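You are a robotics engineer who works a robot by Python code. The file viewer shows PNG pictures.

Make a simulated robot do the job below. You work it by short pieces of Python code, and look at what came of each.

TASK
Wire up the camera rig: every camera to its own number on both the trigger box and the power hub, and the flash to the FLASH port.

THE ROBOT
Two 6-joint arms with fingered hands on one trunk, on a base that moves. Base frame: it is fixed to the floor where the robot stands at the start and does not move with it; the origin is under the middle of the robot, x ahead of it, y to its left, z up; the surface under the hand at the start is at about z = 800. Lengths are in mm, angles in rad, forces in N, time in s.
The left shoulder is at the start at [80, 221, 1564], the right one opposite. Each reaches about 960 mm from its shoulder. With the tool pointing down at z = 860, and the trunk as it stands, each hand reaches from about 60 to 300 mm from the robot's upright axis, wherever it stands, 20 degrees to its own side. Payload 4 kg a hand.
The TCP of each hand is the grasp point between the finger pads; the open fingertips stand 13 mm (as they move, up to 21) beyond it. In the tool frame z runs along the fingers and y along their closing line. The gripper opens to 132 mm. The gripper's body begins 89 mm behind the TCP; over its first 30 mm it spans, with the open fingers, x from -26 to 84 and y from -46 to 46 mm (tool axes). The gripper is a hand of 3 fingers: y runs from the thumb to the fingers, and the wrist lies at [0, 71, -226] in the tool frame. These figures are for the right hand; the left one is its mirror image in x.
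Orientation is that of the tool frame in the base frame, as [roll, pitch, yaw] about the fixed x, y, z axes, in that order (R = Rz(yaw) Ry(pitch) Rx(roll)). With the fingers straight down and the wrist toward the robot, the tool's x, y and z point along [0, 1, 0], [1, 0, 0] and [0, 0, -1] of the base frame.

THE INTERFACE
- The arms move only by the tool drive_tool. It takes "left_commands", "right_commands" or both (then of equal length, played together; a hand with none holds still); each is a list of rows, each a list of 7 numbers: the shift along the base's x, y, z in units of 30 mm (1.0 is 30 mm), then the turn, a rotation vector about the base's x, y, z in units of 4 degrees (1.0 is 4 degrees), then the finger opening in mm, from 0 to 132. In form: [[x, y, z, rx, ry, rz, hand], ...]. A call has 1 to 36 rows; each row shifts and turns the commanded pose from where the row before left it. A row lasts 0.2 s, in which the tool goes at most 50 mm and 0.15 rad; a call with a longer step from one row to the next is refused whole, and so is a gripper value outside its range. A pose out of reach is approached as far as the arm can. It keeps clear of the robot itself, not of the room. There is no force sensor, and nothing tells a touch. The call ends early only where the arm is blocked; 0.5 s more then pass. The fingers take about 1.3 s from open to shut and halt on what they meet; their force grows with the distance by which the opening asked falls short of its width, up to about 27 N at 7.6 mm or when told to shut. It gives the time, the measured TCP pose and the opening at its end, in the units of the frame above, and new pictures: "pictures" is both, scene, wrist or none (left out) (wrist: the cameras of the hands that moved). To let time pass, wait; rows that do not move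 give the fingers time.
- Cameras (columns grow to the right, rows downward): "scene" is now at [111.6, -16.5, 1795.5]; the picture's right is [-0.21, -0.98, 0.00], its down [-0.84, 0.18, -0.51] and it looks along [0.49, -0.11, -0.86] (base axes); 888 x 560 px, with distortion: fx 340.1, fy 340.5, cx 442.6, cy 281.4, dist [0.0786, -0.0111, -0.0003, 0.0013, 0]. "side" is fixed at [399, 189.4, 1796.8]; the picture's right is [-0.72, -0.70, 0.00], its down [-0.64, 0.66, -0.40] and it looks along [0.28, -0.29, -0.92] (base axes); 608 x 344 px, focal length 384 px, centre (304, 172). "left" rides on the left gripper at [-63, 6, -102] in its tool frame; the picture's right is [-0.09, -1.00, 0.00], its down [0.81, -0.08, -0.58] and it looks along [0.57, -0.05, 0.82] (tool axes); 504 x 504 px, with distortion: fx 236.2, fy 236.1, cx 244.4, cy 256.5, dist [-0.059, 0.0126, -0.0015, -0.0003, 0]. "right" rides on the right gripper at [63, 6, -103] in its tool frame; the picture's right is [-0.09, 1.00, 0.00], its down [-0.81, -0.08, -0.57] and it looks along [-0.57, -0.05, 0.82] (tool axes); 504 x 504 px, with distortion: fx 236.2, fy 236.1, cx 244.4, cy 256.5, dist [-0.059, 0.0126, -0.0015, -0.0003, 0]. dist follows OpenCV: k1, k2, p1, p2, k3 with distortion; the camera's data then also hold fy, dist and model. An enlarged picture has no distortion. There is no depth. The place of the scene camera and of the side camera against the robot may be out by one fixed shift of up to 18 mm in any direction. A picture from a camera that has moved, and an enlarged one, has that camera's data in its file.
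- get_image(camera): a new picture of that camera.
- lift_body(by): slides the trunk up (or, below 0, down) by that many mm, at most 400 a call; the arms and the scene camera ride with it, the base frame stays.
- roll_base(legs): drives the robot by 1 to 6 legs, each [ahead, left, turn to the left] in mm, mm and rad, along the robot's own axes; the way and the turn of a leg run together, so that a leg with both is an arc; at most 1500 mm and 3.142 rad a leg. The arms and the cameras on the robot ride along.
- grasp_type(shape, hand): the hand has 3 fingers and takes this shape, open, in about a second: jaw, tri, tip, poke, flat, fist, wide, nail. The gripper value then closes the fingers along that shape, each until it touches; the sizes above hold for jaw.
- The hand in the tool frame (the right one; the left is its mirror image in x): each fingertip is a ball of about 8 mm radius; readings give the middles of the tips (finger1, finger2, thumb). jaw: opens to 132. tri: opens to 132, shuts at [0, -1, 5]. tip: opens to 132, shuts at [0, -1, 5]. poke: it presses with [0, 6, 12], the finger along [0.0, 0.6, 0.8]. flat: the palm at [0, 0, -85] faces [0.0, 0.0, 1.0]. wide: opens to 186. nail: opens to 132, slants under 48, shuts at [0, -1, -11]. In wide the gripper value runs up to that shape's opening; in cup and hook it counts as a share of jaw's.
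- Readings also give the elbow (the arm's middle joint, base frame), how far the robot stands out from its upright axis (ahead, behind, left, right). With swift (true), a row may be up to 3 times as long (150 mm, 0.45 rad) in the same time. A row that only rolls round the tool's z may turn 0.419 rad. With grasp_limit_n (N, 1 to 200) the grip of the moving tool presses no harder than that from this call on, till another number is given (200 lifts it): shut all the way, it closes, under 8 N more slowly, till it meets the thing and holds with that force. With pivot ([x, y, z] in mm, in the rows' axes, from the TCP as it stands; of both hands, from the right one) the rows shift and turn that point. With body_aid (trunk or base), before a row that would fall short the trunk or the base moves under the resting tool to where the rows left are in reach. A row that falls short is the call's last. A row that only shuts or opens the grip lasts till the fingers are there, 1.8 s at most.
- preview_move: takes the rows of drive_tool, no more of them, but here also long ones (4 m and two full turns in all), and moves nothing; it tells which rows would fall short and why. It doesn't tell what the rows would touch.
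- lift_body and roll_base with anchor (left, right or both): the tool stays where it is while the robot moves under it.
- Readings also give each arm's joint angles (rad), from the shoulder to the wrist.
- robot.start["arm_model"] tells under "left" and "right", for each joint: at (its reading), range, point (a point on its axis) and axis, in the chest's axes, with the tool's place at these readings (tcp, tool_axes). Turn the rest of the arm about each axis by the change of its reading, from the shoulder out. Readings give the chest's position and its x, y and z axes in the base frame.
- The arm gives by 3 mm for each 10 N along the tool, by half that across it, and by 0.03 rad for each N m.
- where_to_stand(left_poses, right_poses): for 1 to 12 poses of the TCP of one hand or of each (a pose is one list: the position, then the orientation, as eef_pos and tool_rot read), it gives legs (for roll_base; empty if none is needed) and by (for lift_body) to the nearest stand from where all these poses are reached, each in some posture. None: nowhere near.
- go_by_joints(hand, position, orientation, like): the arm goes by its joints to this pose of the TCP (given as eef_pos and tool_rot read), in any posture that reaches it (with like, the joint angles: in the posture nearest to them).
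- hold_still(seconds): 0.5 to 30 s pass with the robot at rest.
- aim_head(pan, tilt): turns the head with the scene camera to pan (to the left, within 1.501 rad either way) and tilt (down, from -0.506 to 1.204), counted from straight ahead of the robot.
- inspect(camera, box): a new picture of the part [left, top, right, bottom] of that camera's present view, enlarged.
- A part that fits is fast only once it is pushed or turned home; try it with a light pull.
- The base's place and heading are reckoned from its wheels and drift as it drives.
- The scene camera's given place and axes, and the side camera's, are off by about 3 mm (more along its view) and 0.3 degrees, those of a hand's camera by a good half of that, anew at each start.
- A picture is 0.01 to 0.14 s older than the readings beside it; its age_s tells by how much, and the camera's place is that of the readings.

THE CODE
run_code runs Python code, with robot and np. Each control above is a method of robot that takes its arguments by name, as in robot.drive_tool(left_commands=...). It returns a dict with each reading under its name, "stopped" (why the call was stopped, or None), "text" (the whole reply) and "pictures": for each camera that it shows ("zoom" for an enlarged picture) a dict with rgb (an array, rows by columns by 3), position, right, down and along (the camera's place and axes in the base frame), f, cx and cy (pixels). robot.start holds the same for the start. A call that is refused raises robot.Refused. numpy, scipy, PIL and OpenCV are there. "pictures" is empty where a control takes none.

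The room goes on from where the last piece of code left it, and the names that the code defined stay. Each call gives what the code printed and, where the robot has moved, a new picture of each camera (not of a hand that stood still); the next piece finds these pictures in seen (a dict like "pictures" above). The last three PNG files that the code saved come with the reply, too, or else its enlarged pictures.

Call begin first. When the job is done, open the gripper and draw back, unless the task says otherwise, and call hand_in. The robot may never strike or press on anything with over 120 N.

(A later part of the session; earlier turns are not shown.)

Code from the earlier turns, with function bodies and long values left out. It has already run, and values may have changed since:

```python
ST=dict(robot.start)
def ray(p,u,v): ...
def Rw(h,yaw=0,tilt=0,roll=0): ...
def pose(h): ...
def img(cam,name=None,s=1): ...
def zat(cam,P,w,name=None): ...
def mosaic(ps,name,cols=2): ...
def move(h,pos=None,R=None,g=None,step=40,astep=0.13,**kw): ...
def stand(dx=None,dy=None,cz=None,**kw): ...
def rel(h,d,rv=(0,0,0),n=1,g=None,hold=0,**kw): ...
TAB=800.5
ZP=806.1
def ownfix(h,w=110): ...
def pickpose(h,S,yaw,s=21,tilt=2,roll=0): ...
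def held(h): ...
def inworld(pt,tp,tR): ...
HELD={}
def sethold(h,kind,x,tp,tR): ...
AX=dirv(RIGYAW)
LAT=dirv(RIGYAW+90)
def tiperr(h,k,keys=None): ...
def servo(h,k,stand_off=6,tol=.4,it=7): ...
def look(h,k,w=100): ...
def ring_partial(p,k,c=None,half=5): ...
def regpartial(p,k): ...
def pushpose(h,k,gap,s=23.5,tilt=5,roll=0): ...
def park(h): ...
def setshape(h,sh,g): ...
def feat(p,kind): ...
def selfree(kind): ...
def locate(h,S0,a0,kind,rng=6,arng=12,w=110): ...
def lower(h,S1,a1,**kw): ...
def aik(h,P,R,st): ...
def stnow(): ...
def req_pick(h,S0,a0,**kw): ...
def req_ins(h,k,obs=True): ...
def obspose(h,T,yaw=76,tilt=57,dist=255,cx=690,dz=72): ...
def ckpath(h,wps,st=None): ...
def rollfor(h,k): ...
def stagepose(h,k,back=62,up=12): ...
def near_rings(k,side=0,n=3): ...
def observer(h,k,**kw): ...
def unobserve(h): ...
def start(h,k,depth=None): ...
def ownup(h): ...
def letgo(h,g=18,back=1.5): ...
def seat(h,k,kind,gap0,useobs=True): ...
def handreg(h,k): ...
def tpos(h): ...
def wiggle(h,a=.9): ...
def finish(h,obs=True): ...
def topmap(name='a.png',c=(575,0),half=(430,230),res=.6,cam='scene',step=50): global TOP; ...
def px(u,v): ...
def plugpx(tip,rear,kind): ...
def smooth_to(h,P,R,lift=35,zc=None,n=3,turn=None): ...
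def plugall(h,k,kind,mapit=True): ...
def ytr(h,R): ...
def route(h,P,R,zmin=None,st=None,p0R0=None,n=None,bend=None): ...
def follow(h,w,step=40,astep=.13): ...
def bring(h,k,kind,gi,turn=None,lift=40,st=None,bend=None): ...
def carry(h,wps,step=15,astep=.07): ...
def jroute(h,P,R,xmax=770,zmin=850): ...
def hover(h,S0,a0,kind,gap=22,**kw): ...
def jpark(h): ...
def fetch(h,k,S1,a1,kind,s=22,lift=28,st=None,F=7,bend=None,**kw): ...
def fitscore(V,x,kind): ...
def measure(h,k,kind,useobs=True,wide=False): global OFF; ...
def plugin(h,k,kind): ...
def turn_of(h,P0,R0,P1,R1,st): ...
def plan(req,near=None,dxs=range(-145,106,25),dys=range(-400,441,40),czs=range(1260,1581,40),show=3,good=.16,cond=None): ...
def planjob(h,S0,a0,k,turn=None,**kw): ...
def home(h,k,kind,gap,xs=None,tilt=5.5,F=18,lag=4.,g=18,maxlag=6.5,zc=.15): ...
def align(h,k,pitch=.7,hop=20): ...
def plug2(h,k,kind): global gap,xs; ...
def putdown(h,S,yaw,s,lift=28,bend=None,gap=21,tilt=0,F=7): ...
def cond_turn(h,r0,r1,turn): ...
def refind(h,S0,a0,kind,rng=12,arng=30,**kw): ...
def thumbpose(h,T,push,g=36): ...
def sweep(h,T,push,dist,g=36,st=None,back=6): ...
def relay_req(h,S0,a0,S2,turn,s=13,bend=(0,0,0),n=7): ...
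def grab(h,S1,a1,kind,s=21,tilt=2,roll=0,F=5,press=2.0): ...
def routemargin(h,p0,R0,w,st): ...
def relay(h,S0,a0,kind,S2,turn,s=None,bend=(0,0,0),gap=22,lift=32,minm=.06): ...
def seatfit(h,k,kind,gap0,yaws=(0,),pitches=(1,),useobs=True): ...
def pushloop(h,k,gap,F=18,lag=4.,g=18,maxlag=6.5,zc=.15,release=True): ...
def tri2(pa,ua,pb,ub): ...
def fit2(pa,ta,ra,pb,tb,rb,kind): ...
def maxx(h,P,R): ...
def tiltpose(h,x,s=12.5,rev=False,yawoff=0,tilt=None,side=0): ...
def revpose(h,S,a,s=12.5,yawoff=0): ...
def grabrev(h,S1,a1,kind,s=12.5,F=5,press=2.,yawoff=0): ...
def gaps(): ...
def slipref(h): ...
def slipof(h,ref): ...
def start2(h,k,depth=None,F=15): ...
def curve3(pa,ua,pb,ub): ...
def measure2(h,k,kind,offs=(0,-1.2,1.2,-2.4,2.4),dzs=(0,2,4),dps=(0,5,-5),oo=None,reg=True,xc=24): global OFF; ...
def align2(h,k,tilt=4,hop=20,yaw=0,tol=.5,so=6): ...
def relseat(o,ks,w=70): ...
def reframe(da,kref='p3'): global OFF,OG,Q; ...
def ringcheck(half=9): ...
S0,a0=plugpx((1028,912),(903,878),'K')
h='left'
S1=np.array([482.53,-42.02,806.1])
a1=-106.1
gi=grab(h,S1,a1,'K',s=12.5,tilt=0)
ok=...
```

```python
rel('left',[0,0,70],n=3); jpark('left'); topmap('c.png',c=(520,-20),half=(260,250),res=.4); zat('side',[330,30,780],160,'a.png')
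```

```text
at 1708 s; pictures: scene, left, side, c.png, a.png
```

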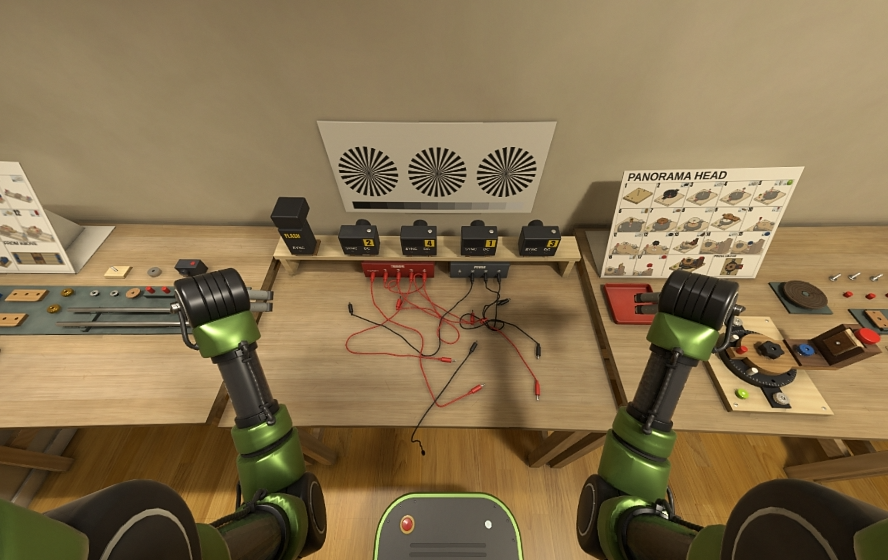

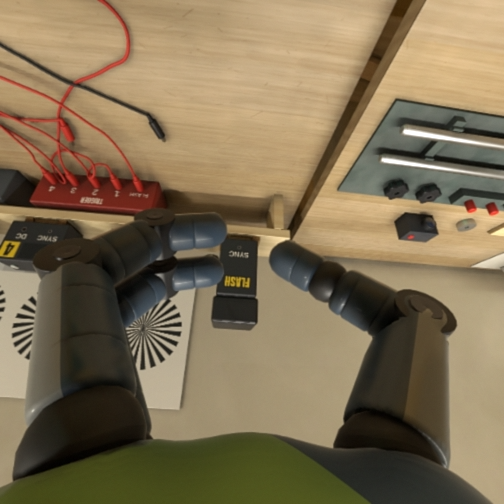

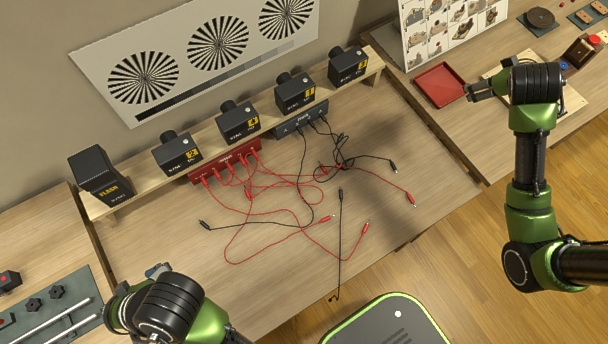

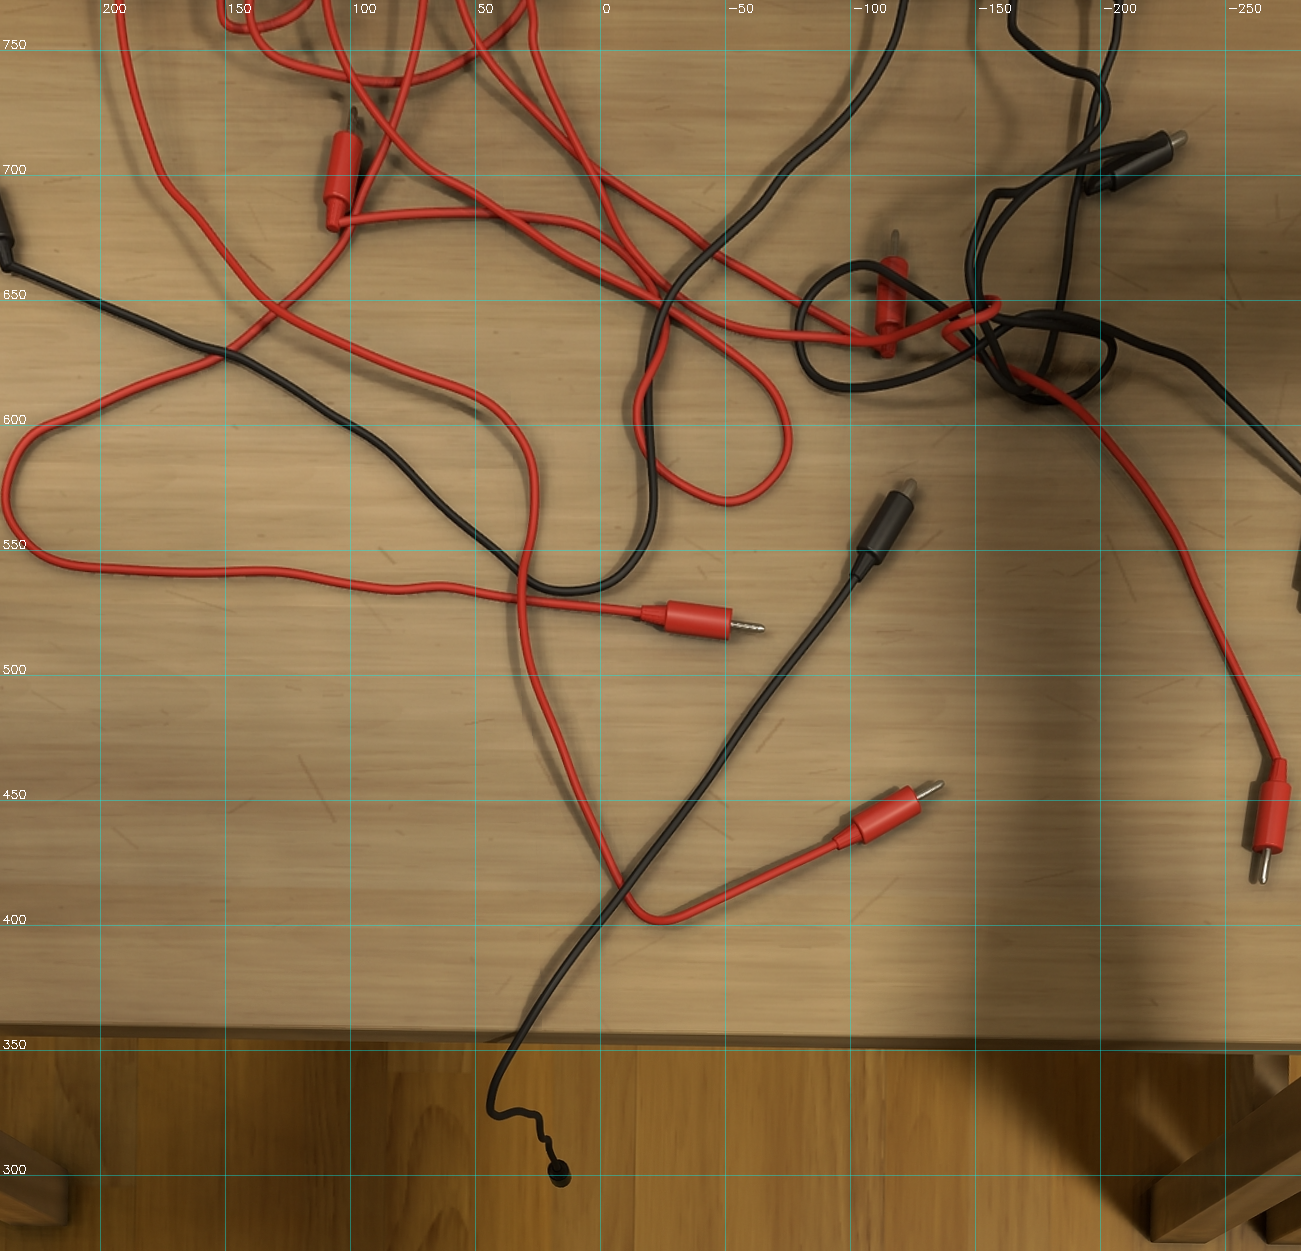

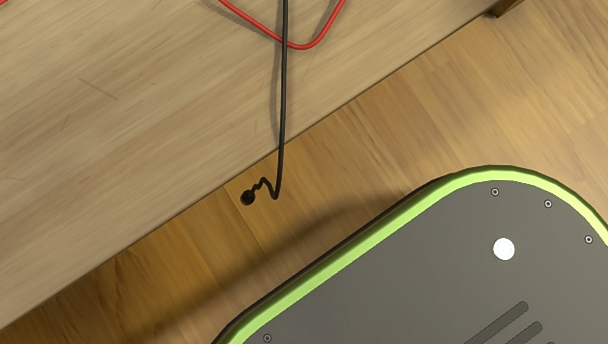

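```python
pa=img('scene'); pb=img('side')
print('base dot',tri2(pa,(488.5,524.5),pb,(398,314)))
print('hanging plug',tri2(pa,(422.5,452.5),pb,(330,301)))
print('bend',tri2(pa,(411,441),pb,(337,300)))
print({k:v for k,v in ST.items() if 'stand' in k or 'ahead' in k})
S0,a0=plugpx((913,481),(856,579),'K'); print(S0,a0)
h='right';k='p1';kind='K'
st,m=planjob(h,S0,a0,k)
```

```text
base dot (array([ 181.46, -180.85,  234.65]), np.float64(6.045263486228825))
hanging plug (array([352.28,  37.36, 472.05]), np.float64(10.720430984430536))
bend (array([332.02,  50.3 , 752.8 ]), np.float64(7.730374854908109))
{'stands out': [536.0, 290.0, 492.0, 490.0]}
[ 569.28 -122.36] -30.18368065722234
plan [(0.14, [105, 400, 1340]), (0.13, [80, 400, 1340]), (0.13, [105, 440, 1340])]
at 1708 s; pictures: none, as the robot has not moved
```

```python
rp=req_pick(h,S0,a0); ri=req_ins(h,k); hi=[(h,np.array([715.,-85,TAB+215]),Rw(h,-15,28))]
for st in [(100,115,1380),(100,150,1380),(100,200,1380),(100,250,1340),(100,115,1460),(100,115,1540),(30,-40,1420),(30,115,1420),(-20,115,1420),(100,300,1340),(60,200,1340)]:
    print(st,[float(round(aik(*r,st)[0],2)) for r in rp+hi+ri],aik(*rp[0],st)[1])
```

```text
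(100, 115, 1380) [-0.09, -0.22, 0.02, 0.26, 0.29, 0.23, 0.26, 0.31] [-0.15  0.06  0.    1.67 -0.64 -2.09 -1.11]
(100, 150, 1380) [-0.04, -0.17, 0.06, 0.28, 0.3, 0.27, 0.29, 0.27] [-0.06  0.05  0.    1.68 -0.67 -2.04 -1.19]
(100, 200, 1380) [0.04, -0.09, 0.12, 0.29, 0.32, 0.33, 0.35, 0.23] [ 0.06  0.05  0.    1.68 -0.69 -1.97 -1.29]
(100, 250, 1340) [0.03, -0.09, 0.11, 0.37, 0.39, 0.31, 0.33, 0.3] [ 0.18  0.08  0.    1.77 -0.73 -1.97 -1.47]
(100, 115, 1460) [0.11, -0.04, 0.15, -0.22, -0.02, 0.37, 0.33, 0.11] [-0.15  0.08  0.    1.42 -0.58 -1.9  -0.96]
(100, 115, 1540) [0.33, 0.16, 0.29, -0.46, -0.42, 0.09, 0.03, -0.04] [-0.15  0.15  0.    1.08 -0.55 -1.68 -0.82]
(30, -40, 1420) [-0.03, -0.2, 0.04, -0.57, -0.54, -0.24, -0.3, -0.11] [-0.43  0.39  0.    1.11 -0.46 -2.04 -0.7 ]
(30, 115, 1420) [0.06, -0.08, 0.16, -0.4, -0.37, 0.21, 0.11, 0.16] [-0.13  0.26  0.    1.3  -0.6  -1.94 -1.02]
(-20, 115, 1420) [0.13, -0.02, 0.24, -0.62, -0.59, -0.26, -0.34, -0.01] [-0.11  0.42  0.    1.07 -0.59 -1.87 -0.99]
(100, 300, 1340) [0.11, -0.01, 0.18, 0.35, 0.37, 0.37, 0.39, 0.27] [ 0.3   0.11  0.    1.73 -0.73 -1.89 -1.56]
(60, 200, 1340) [-0.03, -0.16, 0.1, 0.2, 0.23, 0.3, 0.33, 0.3] [ 0.06  0.17  0.    1.65 -0.72 -2.04 -1.35]
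at 1708 s; pictures: none, as the robot has not moved
```

```python
stand(100,115,1540); S1,a1,im=hover(h,S0,a0,kind,s=20)
lower(h,S1,a1,s=20); gi=grab(h,S1,a1,kind,s=20); mosaic([im]+gi[1:],'a.png',3); print(held(h))
```

```text
base [ 98.4  116.45   0.01] chest [ 103.21  119.98 1538.1 ]
path 0.16 [-0.14  0.16  0.    1.08 -0.55 -1.68 -0.83]
found [ 572.56 -124.28  806.1 ] -28.6 0.8363636363636363
grab [ 569.27 -122.56  806.1 ] -30.7 0.98 [ -3.81   2.78 -13.81]
grab [ 569.12 -122.98  806.1 ] -30.5 0.91 [ 1.04 -0.81 -4.96]
grab [ 567.69 -121.67  806.1 ] -30.7 0.98 [-1.28  1.32 -2.44]
grab [ 568.46 -122.57  806.1 ] -30.7 0.91 [ 0.32 -0.33 -5.17]
down [ 549.81 -111.78  798.2 ]
gap 7.2
True
at 1729 s; pictures: scene, right, left, side, a.png
```

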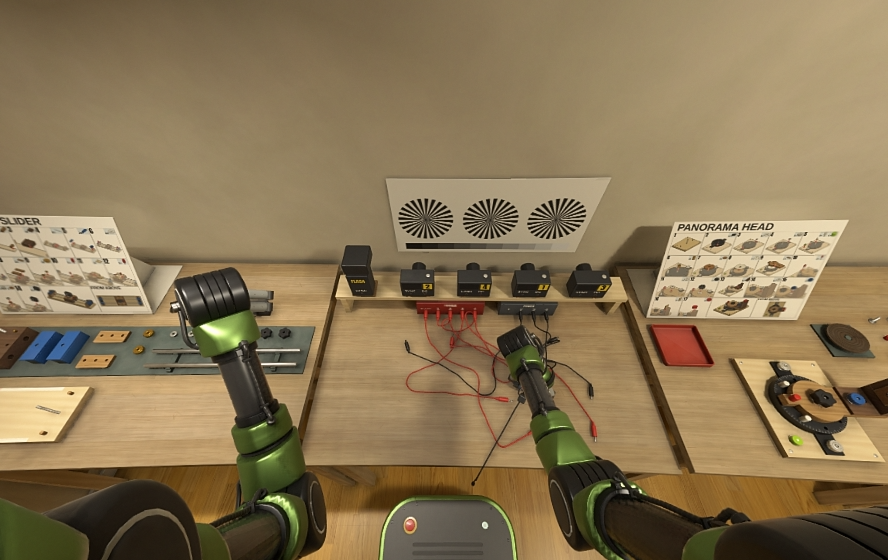

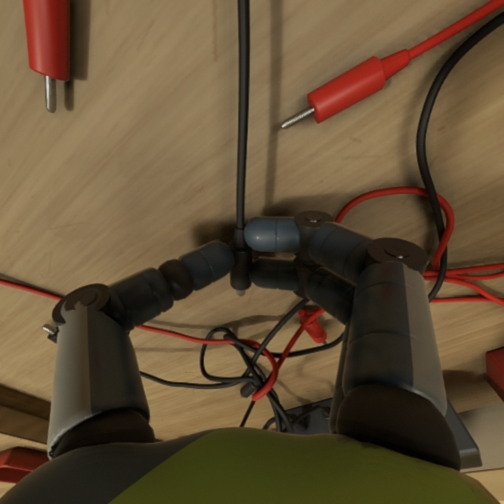

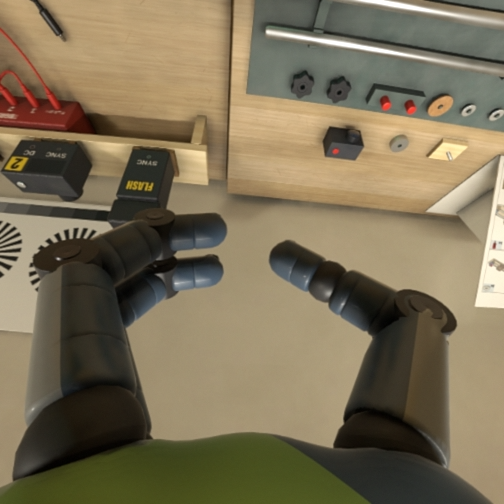

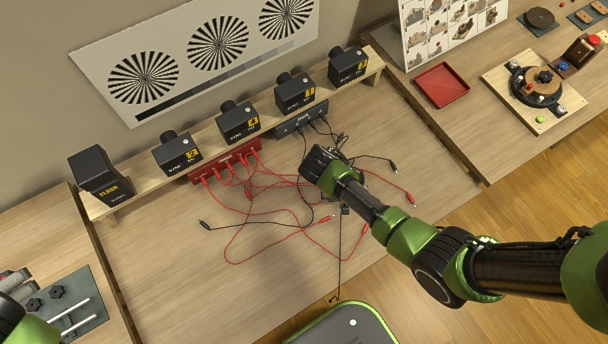

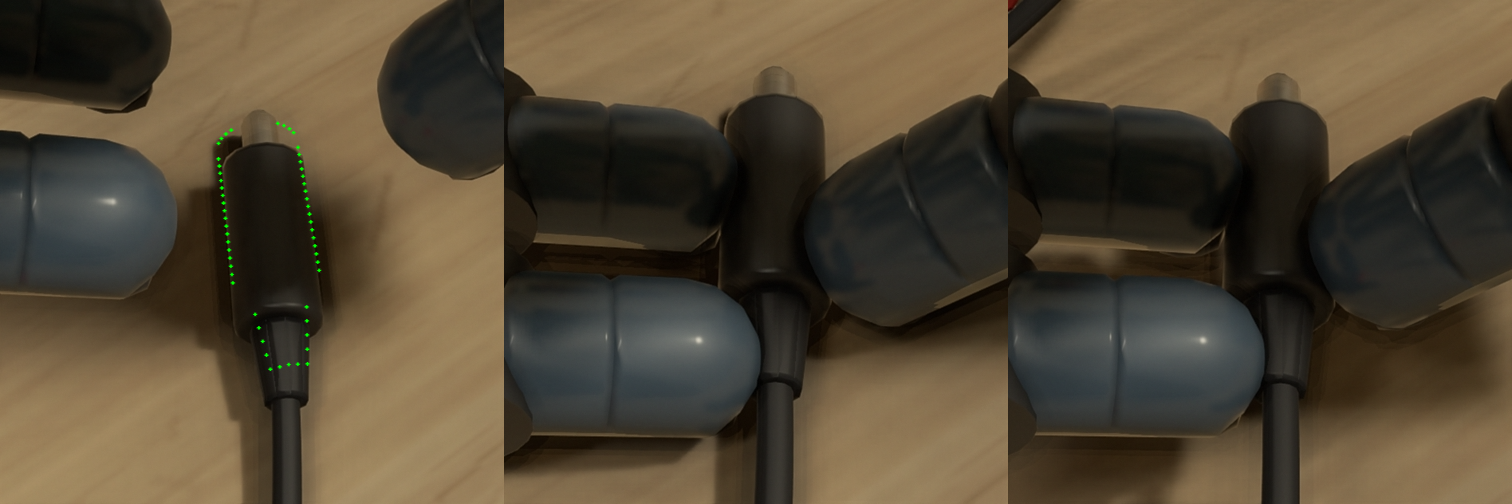

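```python
rel(h,[0,0,0],g=0,grasp_limit_n=7); ims=[ownfix(h)]
w=[(np.array([560.,-110,TAB+55]),Rw(h,-30,14)),(np.array([620.,-100,TAB+110]),Rw(h,-25,24))]
print(ckpath(h,w)); ok=carry(h,w,step=10); ims.append(ownfix(h)); mosaic(ims+[img(h)],'a.png',3)
```

```text
(0.25, array([-0.27,  0.07,  0.  ,  1.47, -0.78, -1.73, -0.76]))
carried to [620.92 -97.8  910.6 ] 6.8
at 1733 s; pictures: scene, right, side, a.png
```

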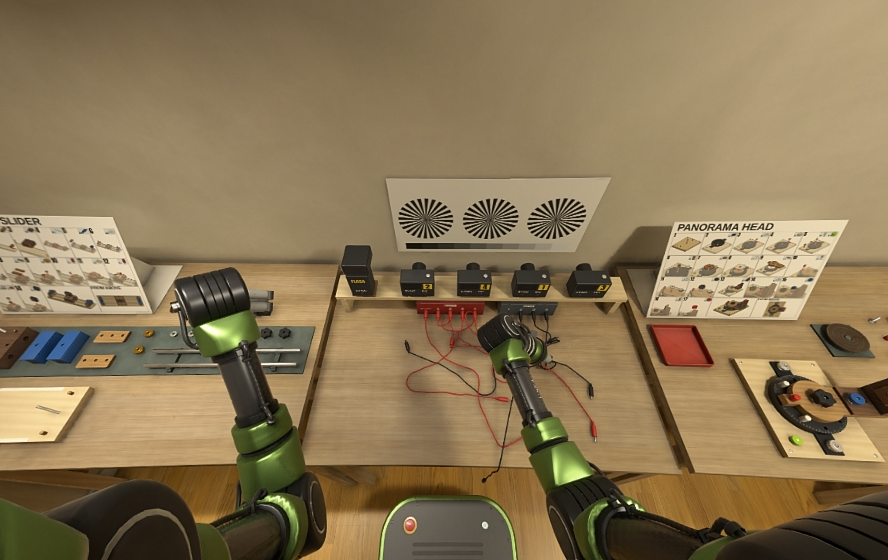

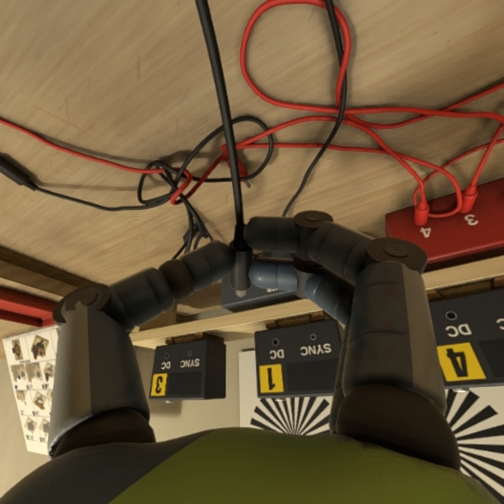

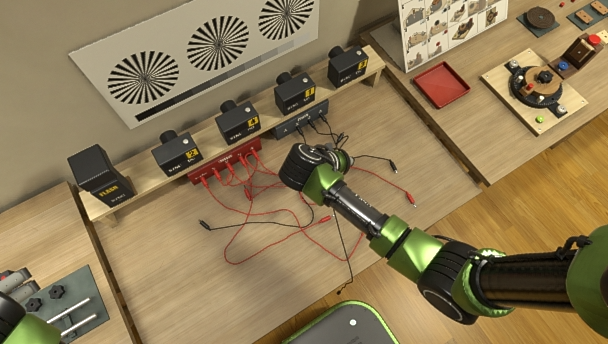

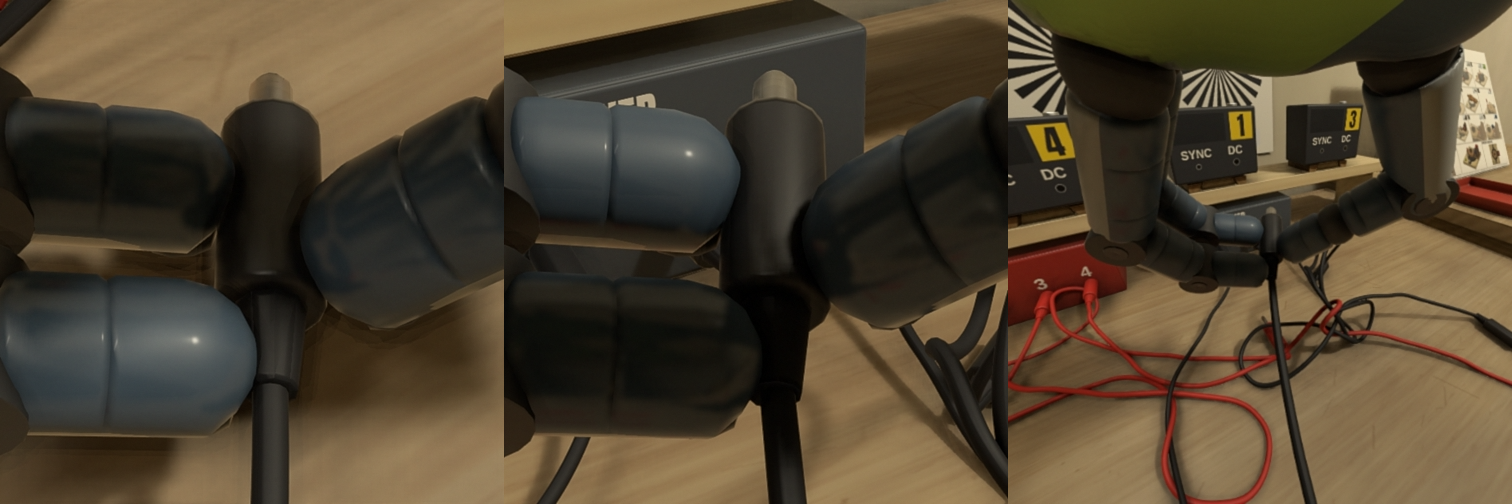

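```python
w=[(np.array([670.,-92,TAB+160]),Rw(h,-18,32)),(np.array([720.,-88,TAB+205]),Rw(h,-13,38))]
w2=[(np.array([712.,-88,TAB+120]),Rw(h,-9,25)),(np.array([700.,-88,TAB+55]),Rw(h,-4,13))]
print(ckpath(h,w+w2),aik(h,*w2[-1],(100,115,1380))); ok=carry(h,w,step=10); ims=[ownfix(h)]
if ok: ok=carry(h,w2,step=12); ims.append(ownfix(h))
mosaic(ims+[img(h)],'a.png',3)
```

```text
(0.28, array([-0.19,  0.35,  0.  ,  0.97, -0.75, -1.38, -1.06])) (np.float64(0.2533088986228953), array([-0.19,  0.29,  0.  ,  1.53, -0.74, -1.75, -1.39]))
carried to [ 719.79  -85.42 1004.6 ] 6.8
carried to [699.09 -86.64 853.9 ] 6.8
at 1743 s; pictures: scene, right, side, a.png
```

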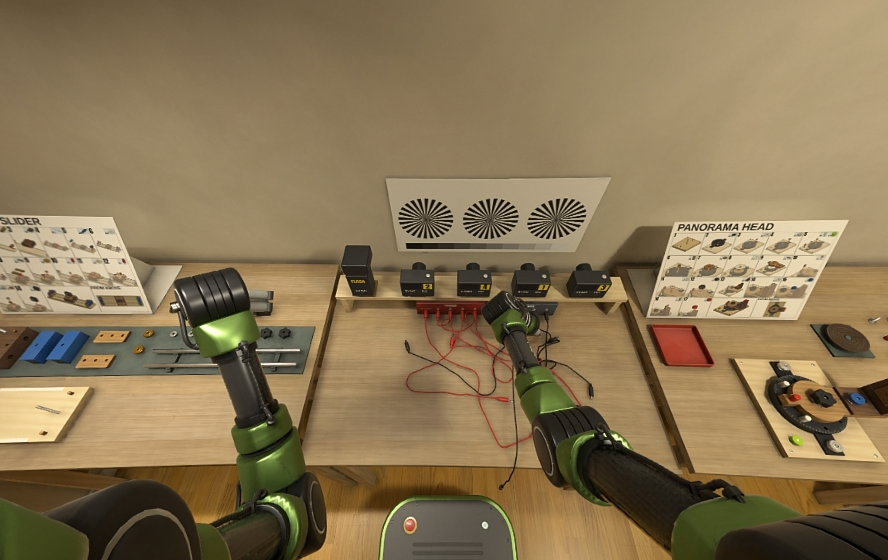

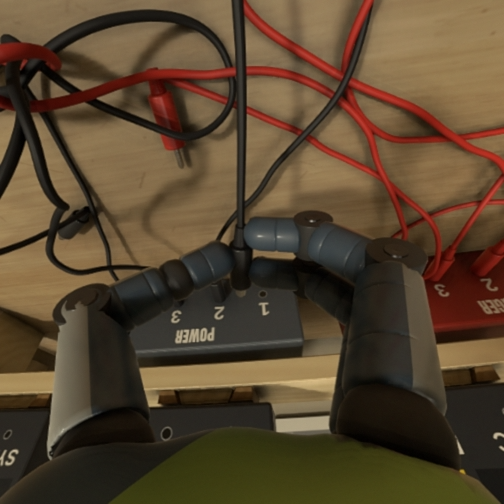

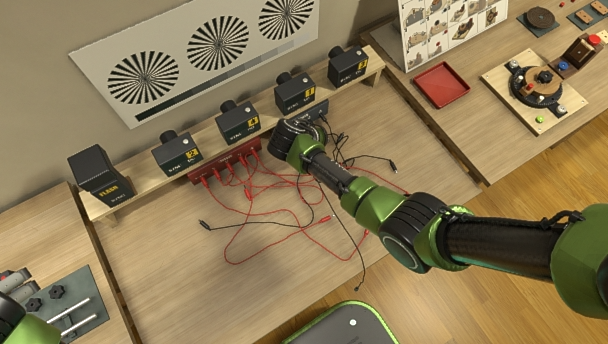

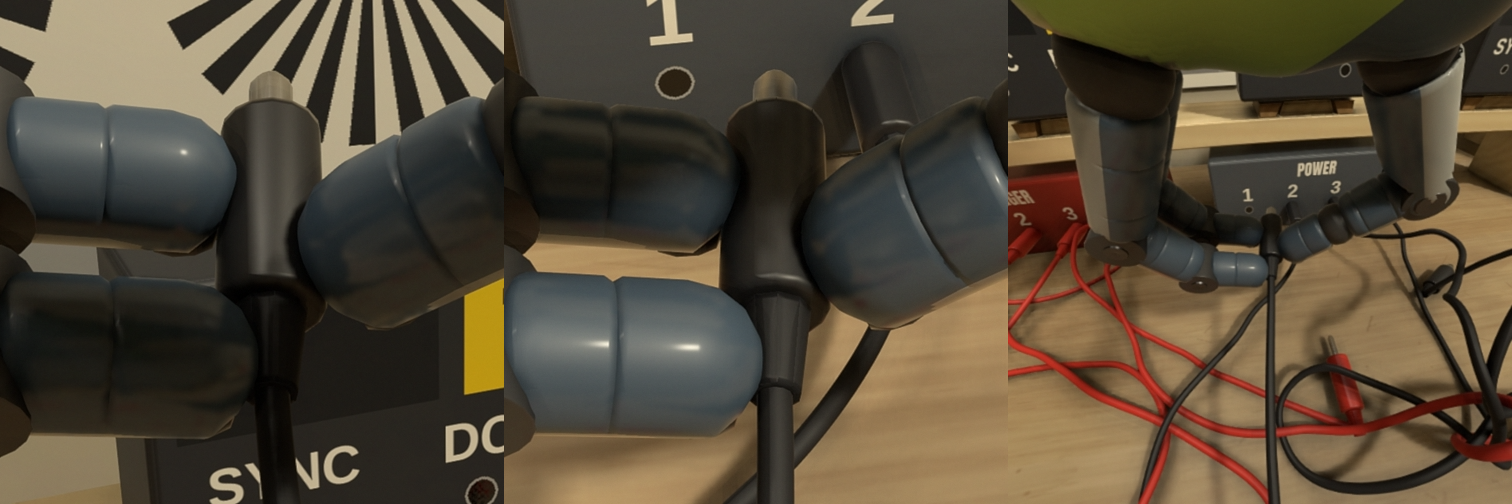

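```python
stand(100,115,1380,anchor=h); print(pose(h)[0],ST[h+'_finger_gap'])
P,R=stagepose(h,k,up=12); ok=carry(h,[(P+[-4,0,0],Rw(h,13,9))],step=10)
observer(h,k,dz=85); ims=measure2(h,k,kind,offs=(0,-1.2,1.2),dzs=(-1.5,0,2),dps=(0,-5,-10)); mosaic([img('left')]+ims,'a.png',3)
```

```text
base [ 98.33 116.33   0.01] chest [ 103.57  116.78 1383.1 ]
[699.43 -86.77 855.2 ] 6.7
carried to [694.94 -83.53 828.7 ] 6.7
obs path 0.17
reg [-0.45  1.18 -0.48] ['p1'] [ 0.14  1.55 -0.16] ['p1']
in hand [-21.78  -3.58  -6.9 ] tip [-31.22  -4.59  -6.93] [7.07 9.09] q 0.98 [0.94 1.  ] 0
in hand [-21.78  -3.58  -6.8 ] tip [-31.22  -4.6   -7.01] [ 6.99 10.23] q 0.97 [0.94 1.  ] 0
in hand [-21.75  -3.58  -6.85] tip [-31.19  -4.58  -7.08] [ 7.06 10.34] q 0.97 [0.94 1.  ] 0
in hand [-22.01  -3.61  -6.59] tip [-31.45  -4.62  -6.88] [ 7.03 10.66] q 0.89 [0.94 0.78] 1.2
in hand [-22.76  -3.71  -5.81] tip [-32.2   -4.73  -6.25] [ 6.94 11.58] q 0.88 [0.94 0.77] 1.2
at 1759 s; pictures: scene, right, left, side, a.png
```

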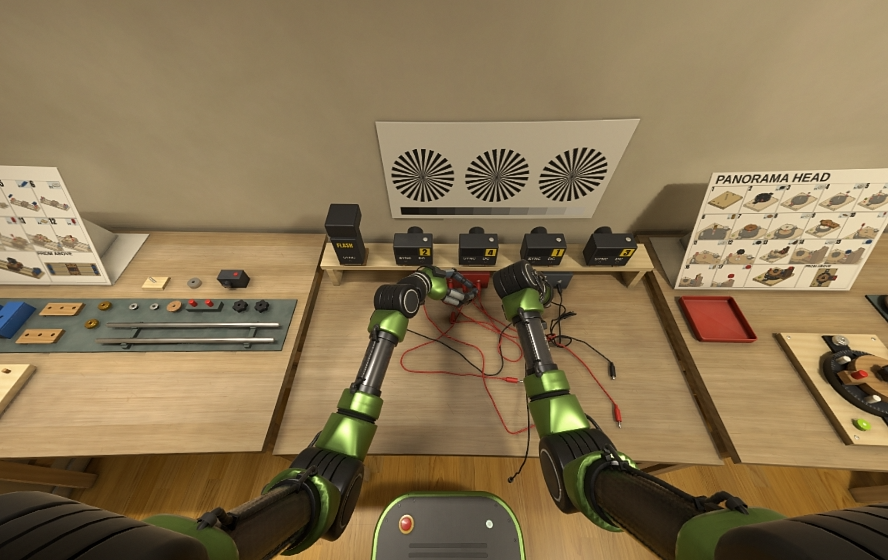

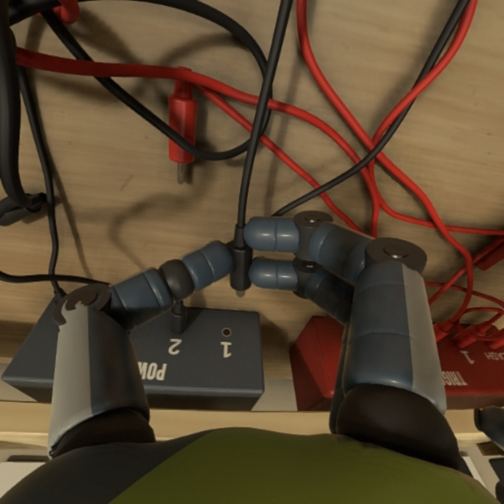

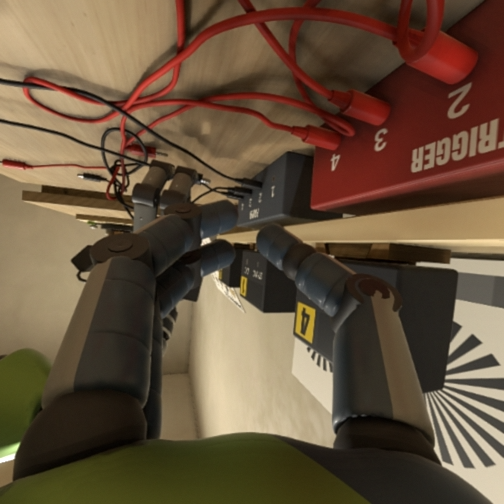

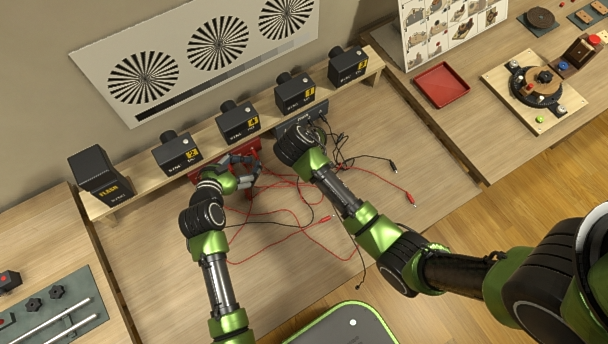

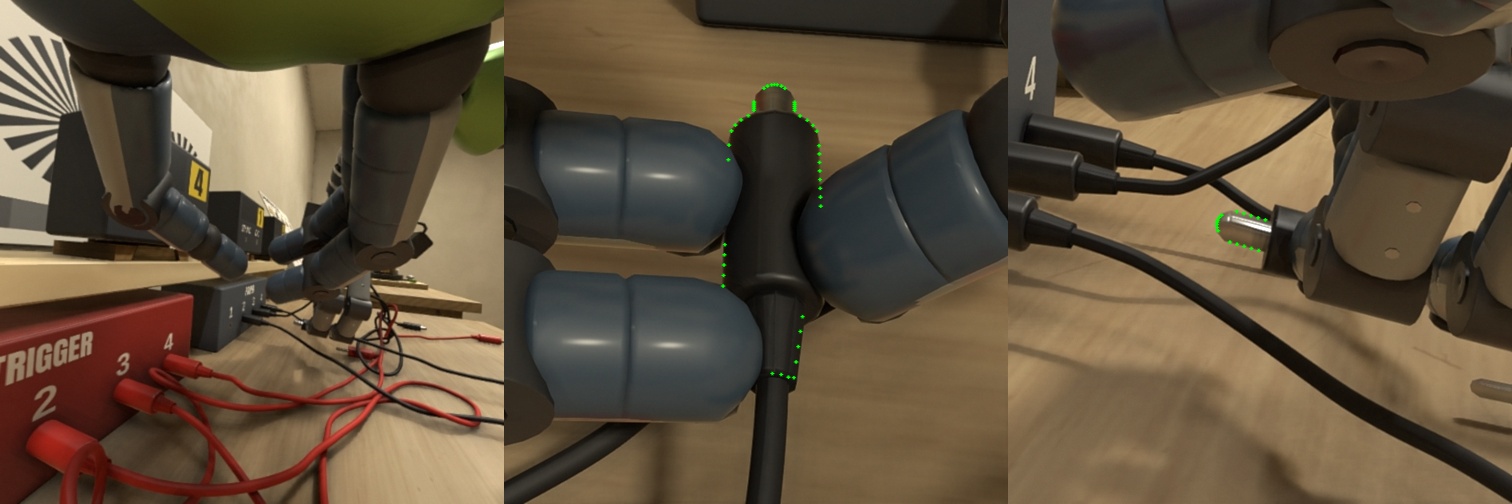

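```python
def start3(h,k,depth=None,dz=0.,step=1.5,maxn=8):
    kind=HELD[h]['kind']; depth=depth or (7. if kind=='R' else 5.5); e=tiperr(h,k)[0]; ref=slipref(h); x0=tpos(h); ims=[ref[0]]; log=[]
    cmd=1.5-e[0]; rel(h,cmd*AX-.7*(e[1]*LAT+[0,0,e[2]]),n=5,hold=2)
    for i in range(maxn+1):
        sl,q,p=slipof(h,ref); d=tpos(h)-x0; dp=e[0]+d@AX-sl; lag=cmd-d@AX; log.append('%.1f/s%.1f/l%.1f'%(dp,sl,lag))
        if i==0: ims.append(p)
        if not held(h): print('LOST'); break
        if dp>depth or sl>2.2 or lag>4.2 or i==maxn: break
        st=min(step,depth+.9-dp); rel(h,st*AX+[0,0,dz],n=2,hold=2); cmd+=st
        if lag>2: wiggle(h,.7)
    print('depth/slip/lag',' '.join(log),'gap',ST[h+'_finger_gap']); ims.append(p)
    return dp,sl,lag,ims
ok=align2(h,k,tilt=3.3,hop=8); print(ok,ST[h+'_finger_gap'])
if ok:
    dp,sl,lag,ims=start3(h,k,dz=.25); mosaic(ims,'a.png',3)
```

```text
align [-72.9    1.21  15.92] [7.07 9.09] [-0.92  5.62 -7.94] hand [5.3 3.3 0.1]
servo [-8.6   1.05 -0.26] [-0.84  3.41] ['p1']
servo [-5.37 -0.1   0.38] [-0.82  3.41] ['p1']
True 6.7
LOST
depth/slip/lag 3.1/s-1.8/l0.3 gap 0.0
at 1766 s; pictures: scene, right, side, a.png
```

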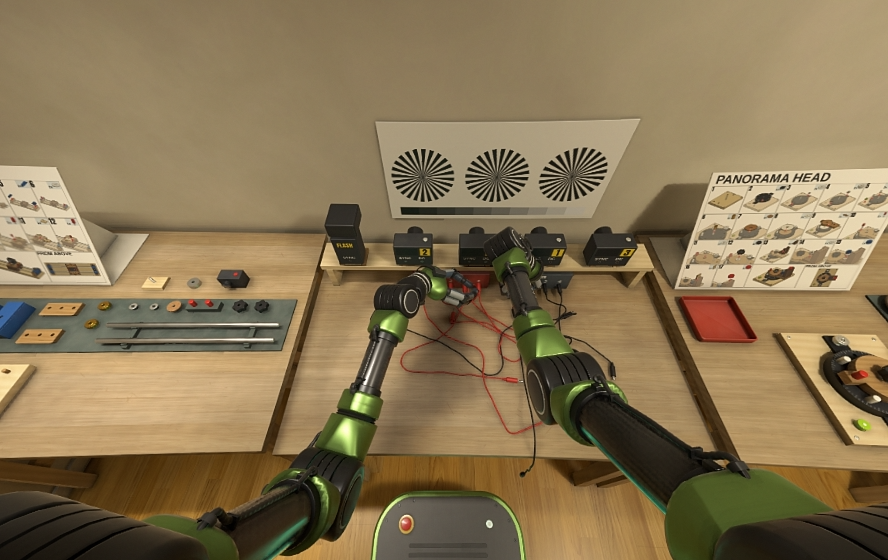

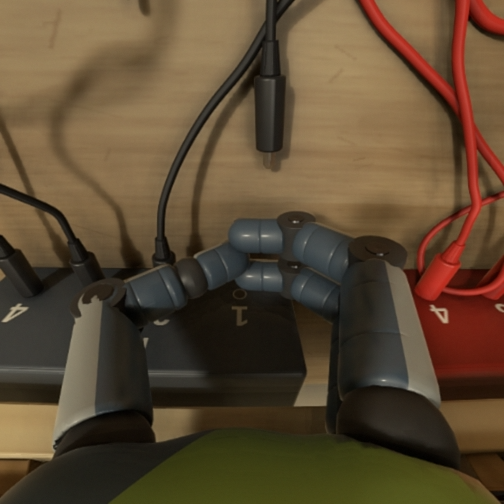

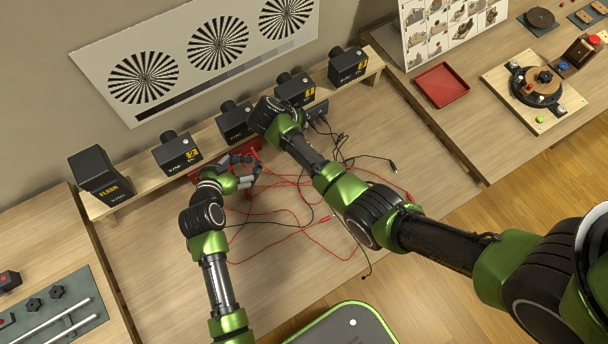

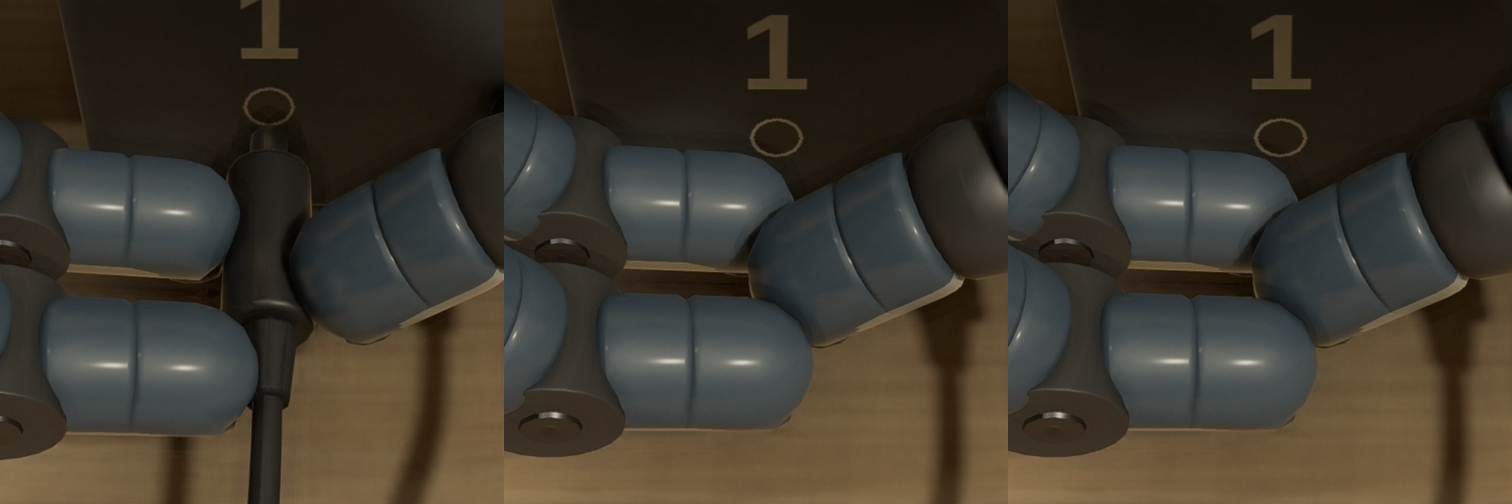

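```python
print(pose(h)[0]); p=img(h)
def pxplane(p,u,v,z=ZP):
    d=ray(p,u,v); d=np.array(d[-1] if isinstance(d,tuple) else d); return p['position']+d*(z-p['position'][2])/d[2]
T=pxplane(p,503-272,503-169); Rr=pxplane(p,503-270,503-43); print(T,Rr,np.linalg.norm(T-Rr))
d=(T-Rr)/np.linalg.norm(T-Rr); a0=np.degrees(np.arctan2(d[1],d[0])); S0=T-9.5*d; print(S0,a0)
rel(h,[-10,0,22],n=3,g=22)
P,R=pickpose(h,S0,a0,s=19); print(ckpath(h,[(P+[0,0,36],R),(P,R)])); move(h,P+[0,0,36],R); rel(h,[0,0,0],hold=2)
S1,a1,sc,p,im=locate(h,S0,a0,kind); print(S1,a1,sc); mosaic([im,img(h)],'a.png')
```

```text
[767.49 -83.1  815.1 ]
[733.14 -69.87 806.1 ] [688.27 -73.55 806.1 ] 45.02236434101741
[723.67 -70.65 806.1 ] 4.689924108612401
(0.28, array([-0.2 ,  0.4 ,  0.  ,  1.21, -0.7 , -1.65, -1.48]))
[724.18 -70.8  806.1 ] 3.9338865194620594 0.9272727272727272
at 1771 s; pictures: scene, right, side, a.png
```

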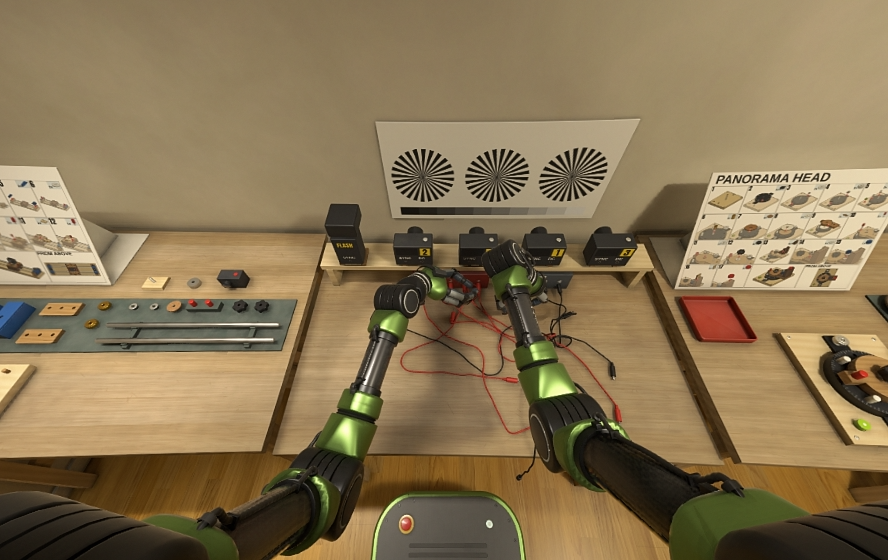

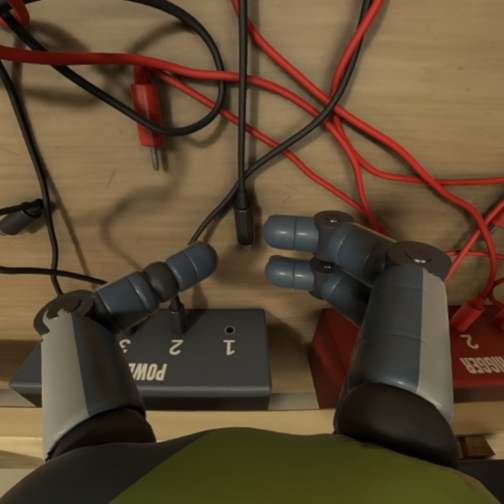

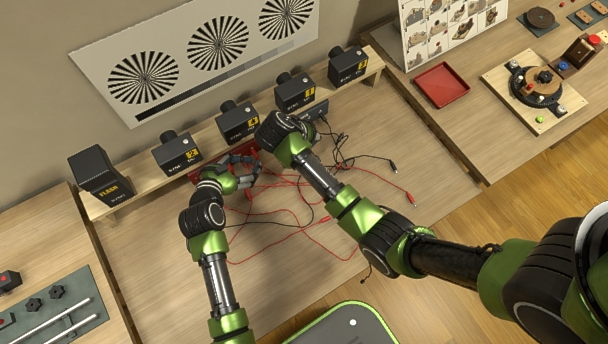

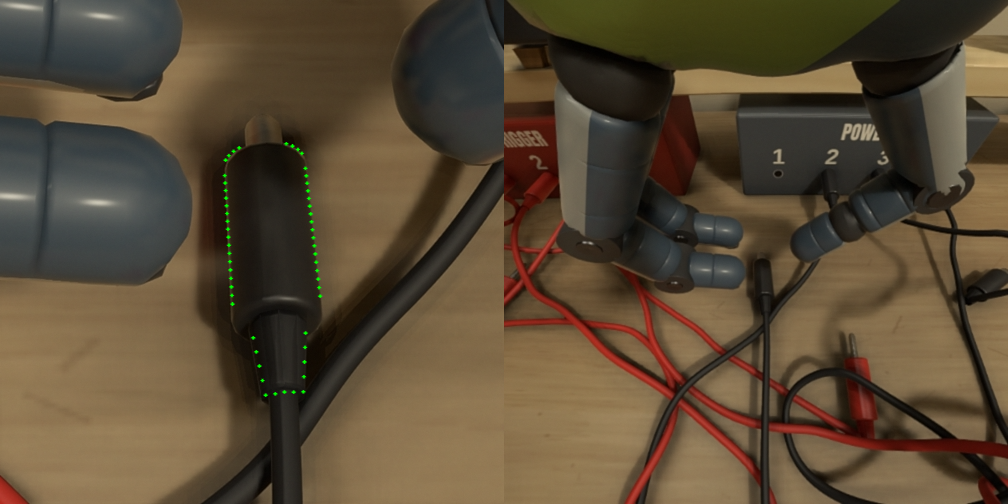

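```python
rel(h,[0,0,0],g=19); lower(h,S1,a1,s=19.5); gi=grab(h,S1,a1,kind,s=19.5,press=3.5); mosaic(gi,'a.png',3); print(held(h))
```

```text
grab [724.02 -70.39 806.1 ] 3.5 0.96 [ -0.07  -1.97 -12.7 ]
grab [723.49 -71.45 806.1 ] 3.9 0.95 [-0.78  0.27 -3.49]
down [705.   -72.86 800.7 ]
gap 6.3
True
at 1779 s; pictures: scene, right, side, a.png
```

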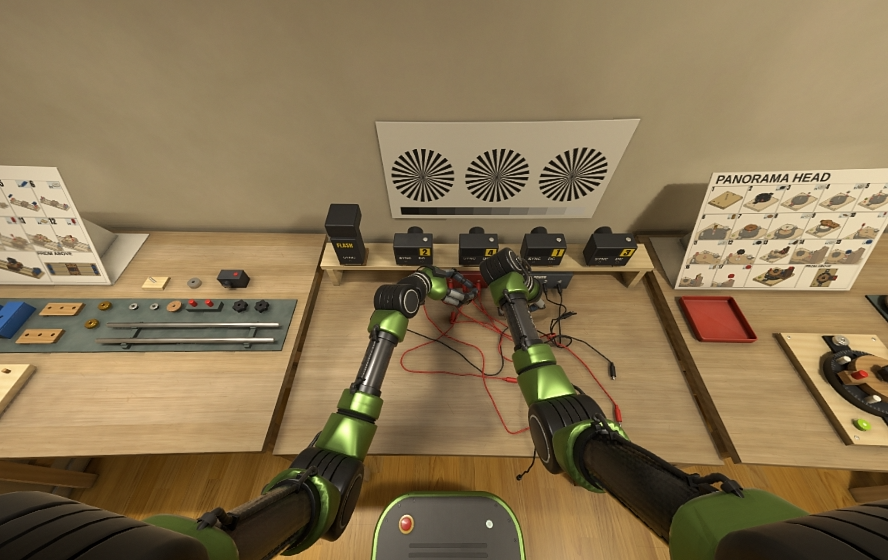

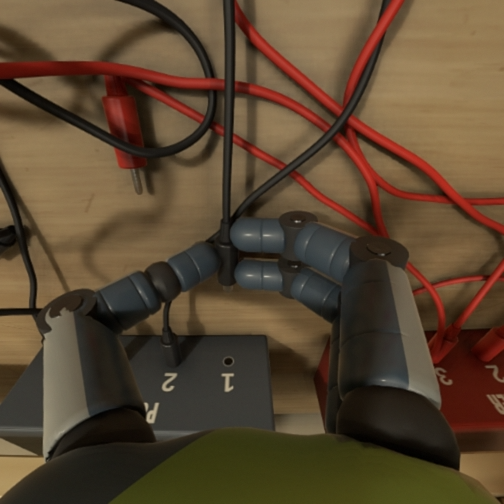

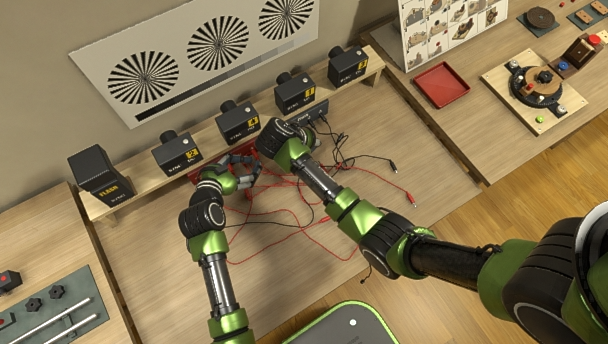

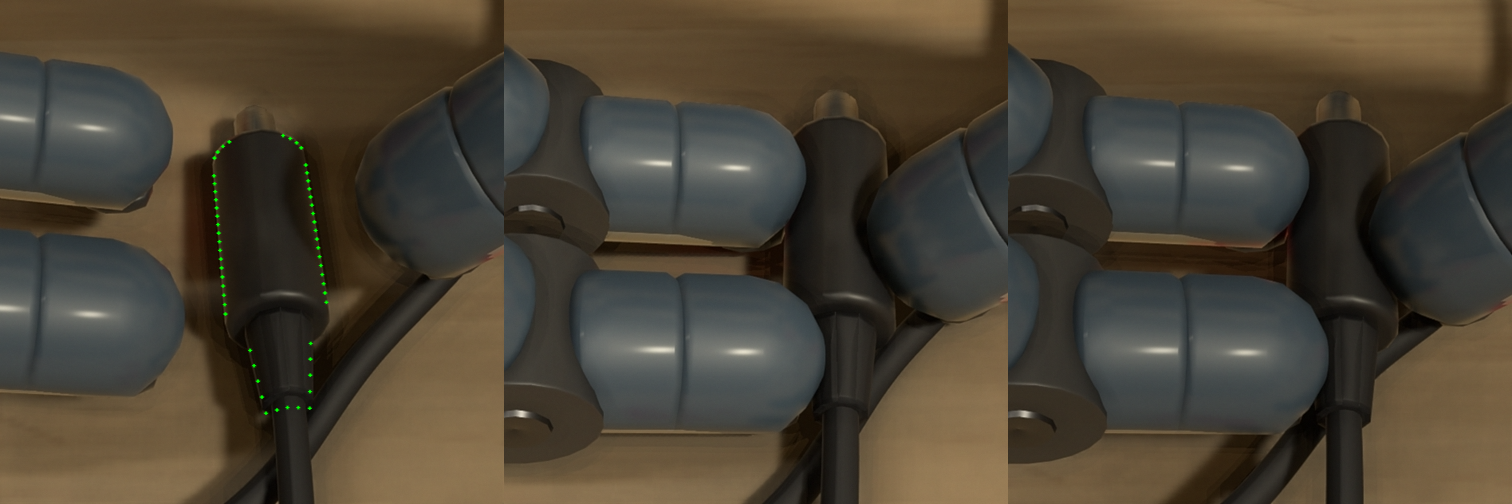

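```python
rel(h,[24,26,-6],n=5,hold=1); print(ST[h+'_finger_gap'])
rel(h,[0,0,799.5-pose(h)[0][2]],n=3,hold=2); rel(h,[0,0,0],g=22,hold=2); rel(h,[0,0,14],n=2,hold=3)
p0,R0=pose(h); S0=np.array([p0[0]+19,p0[1]-7,ZP]); S1,a1,sc,p,im=locate(h,S0,2,kind,rng=8,arng=14); print(S1,a1,sc); mosaic([im,img(h)],'a.png')
```

```text
6.3
[750.82 -48.37 806.1 ] 8.030930337734002 0.9818181818181818
at 1784 s; pictures: scene, right, side, a.png
```

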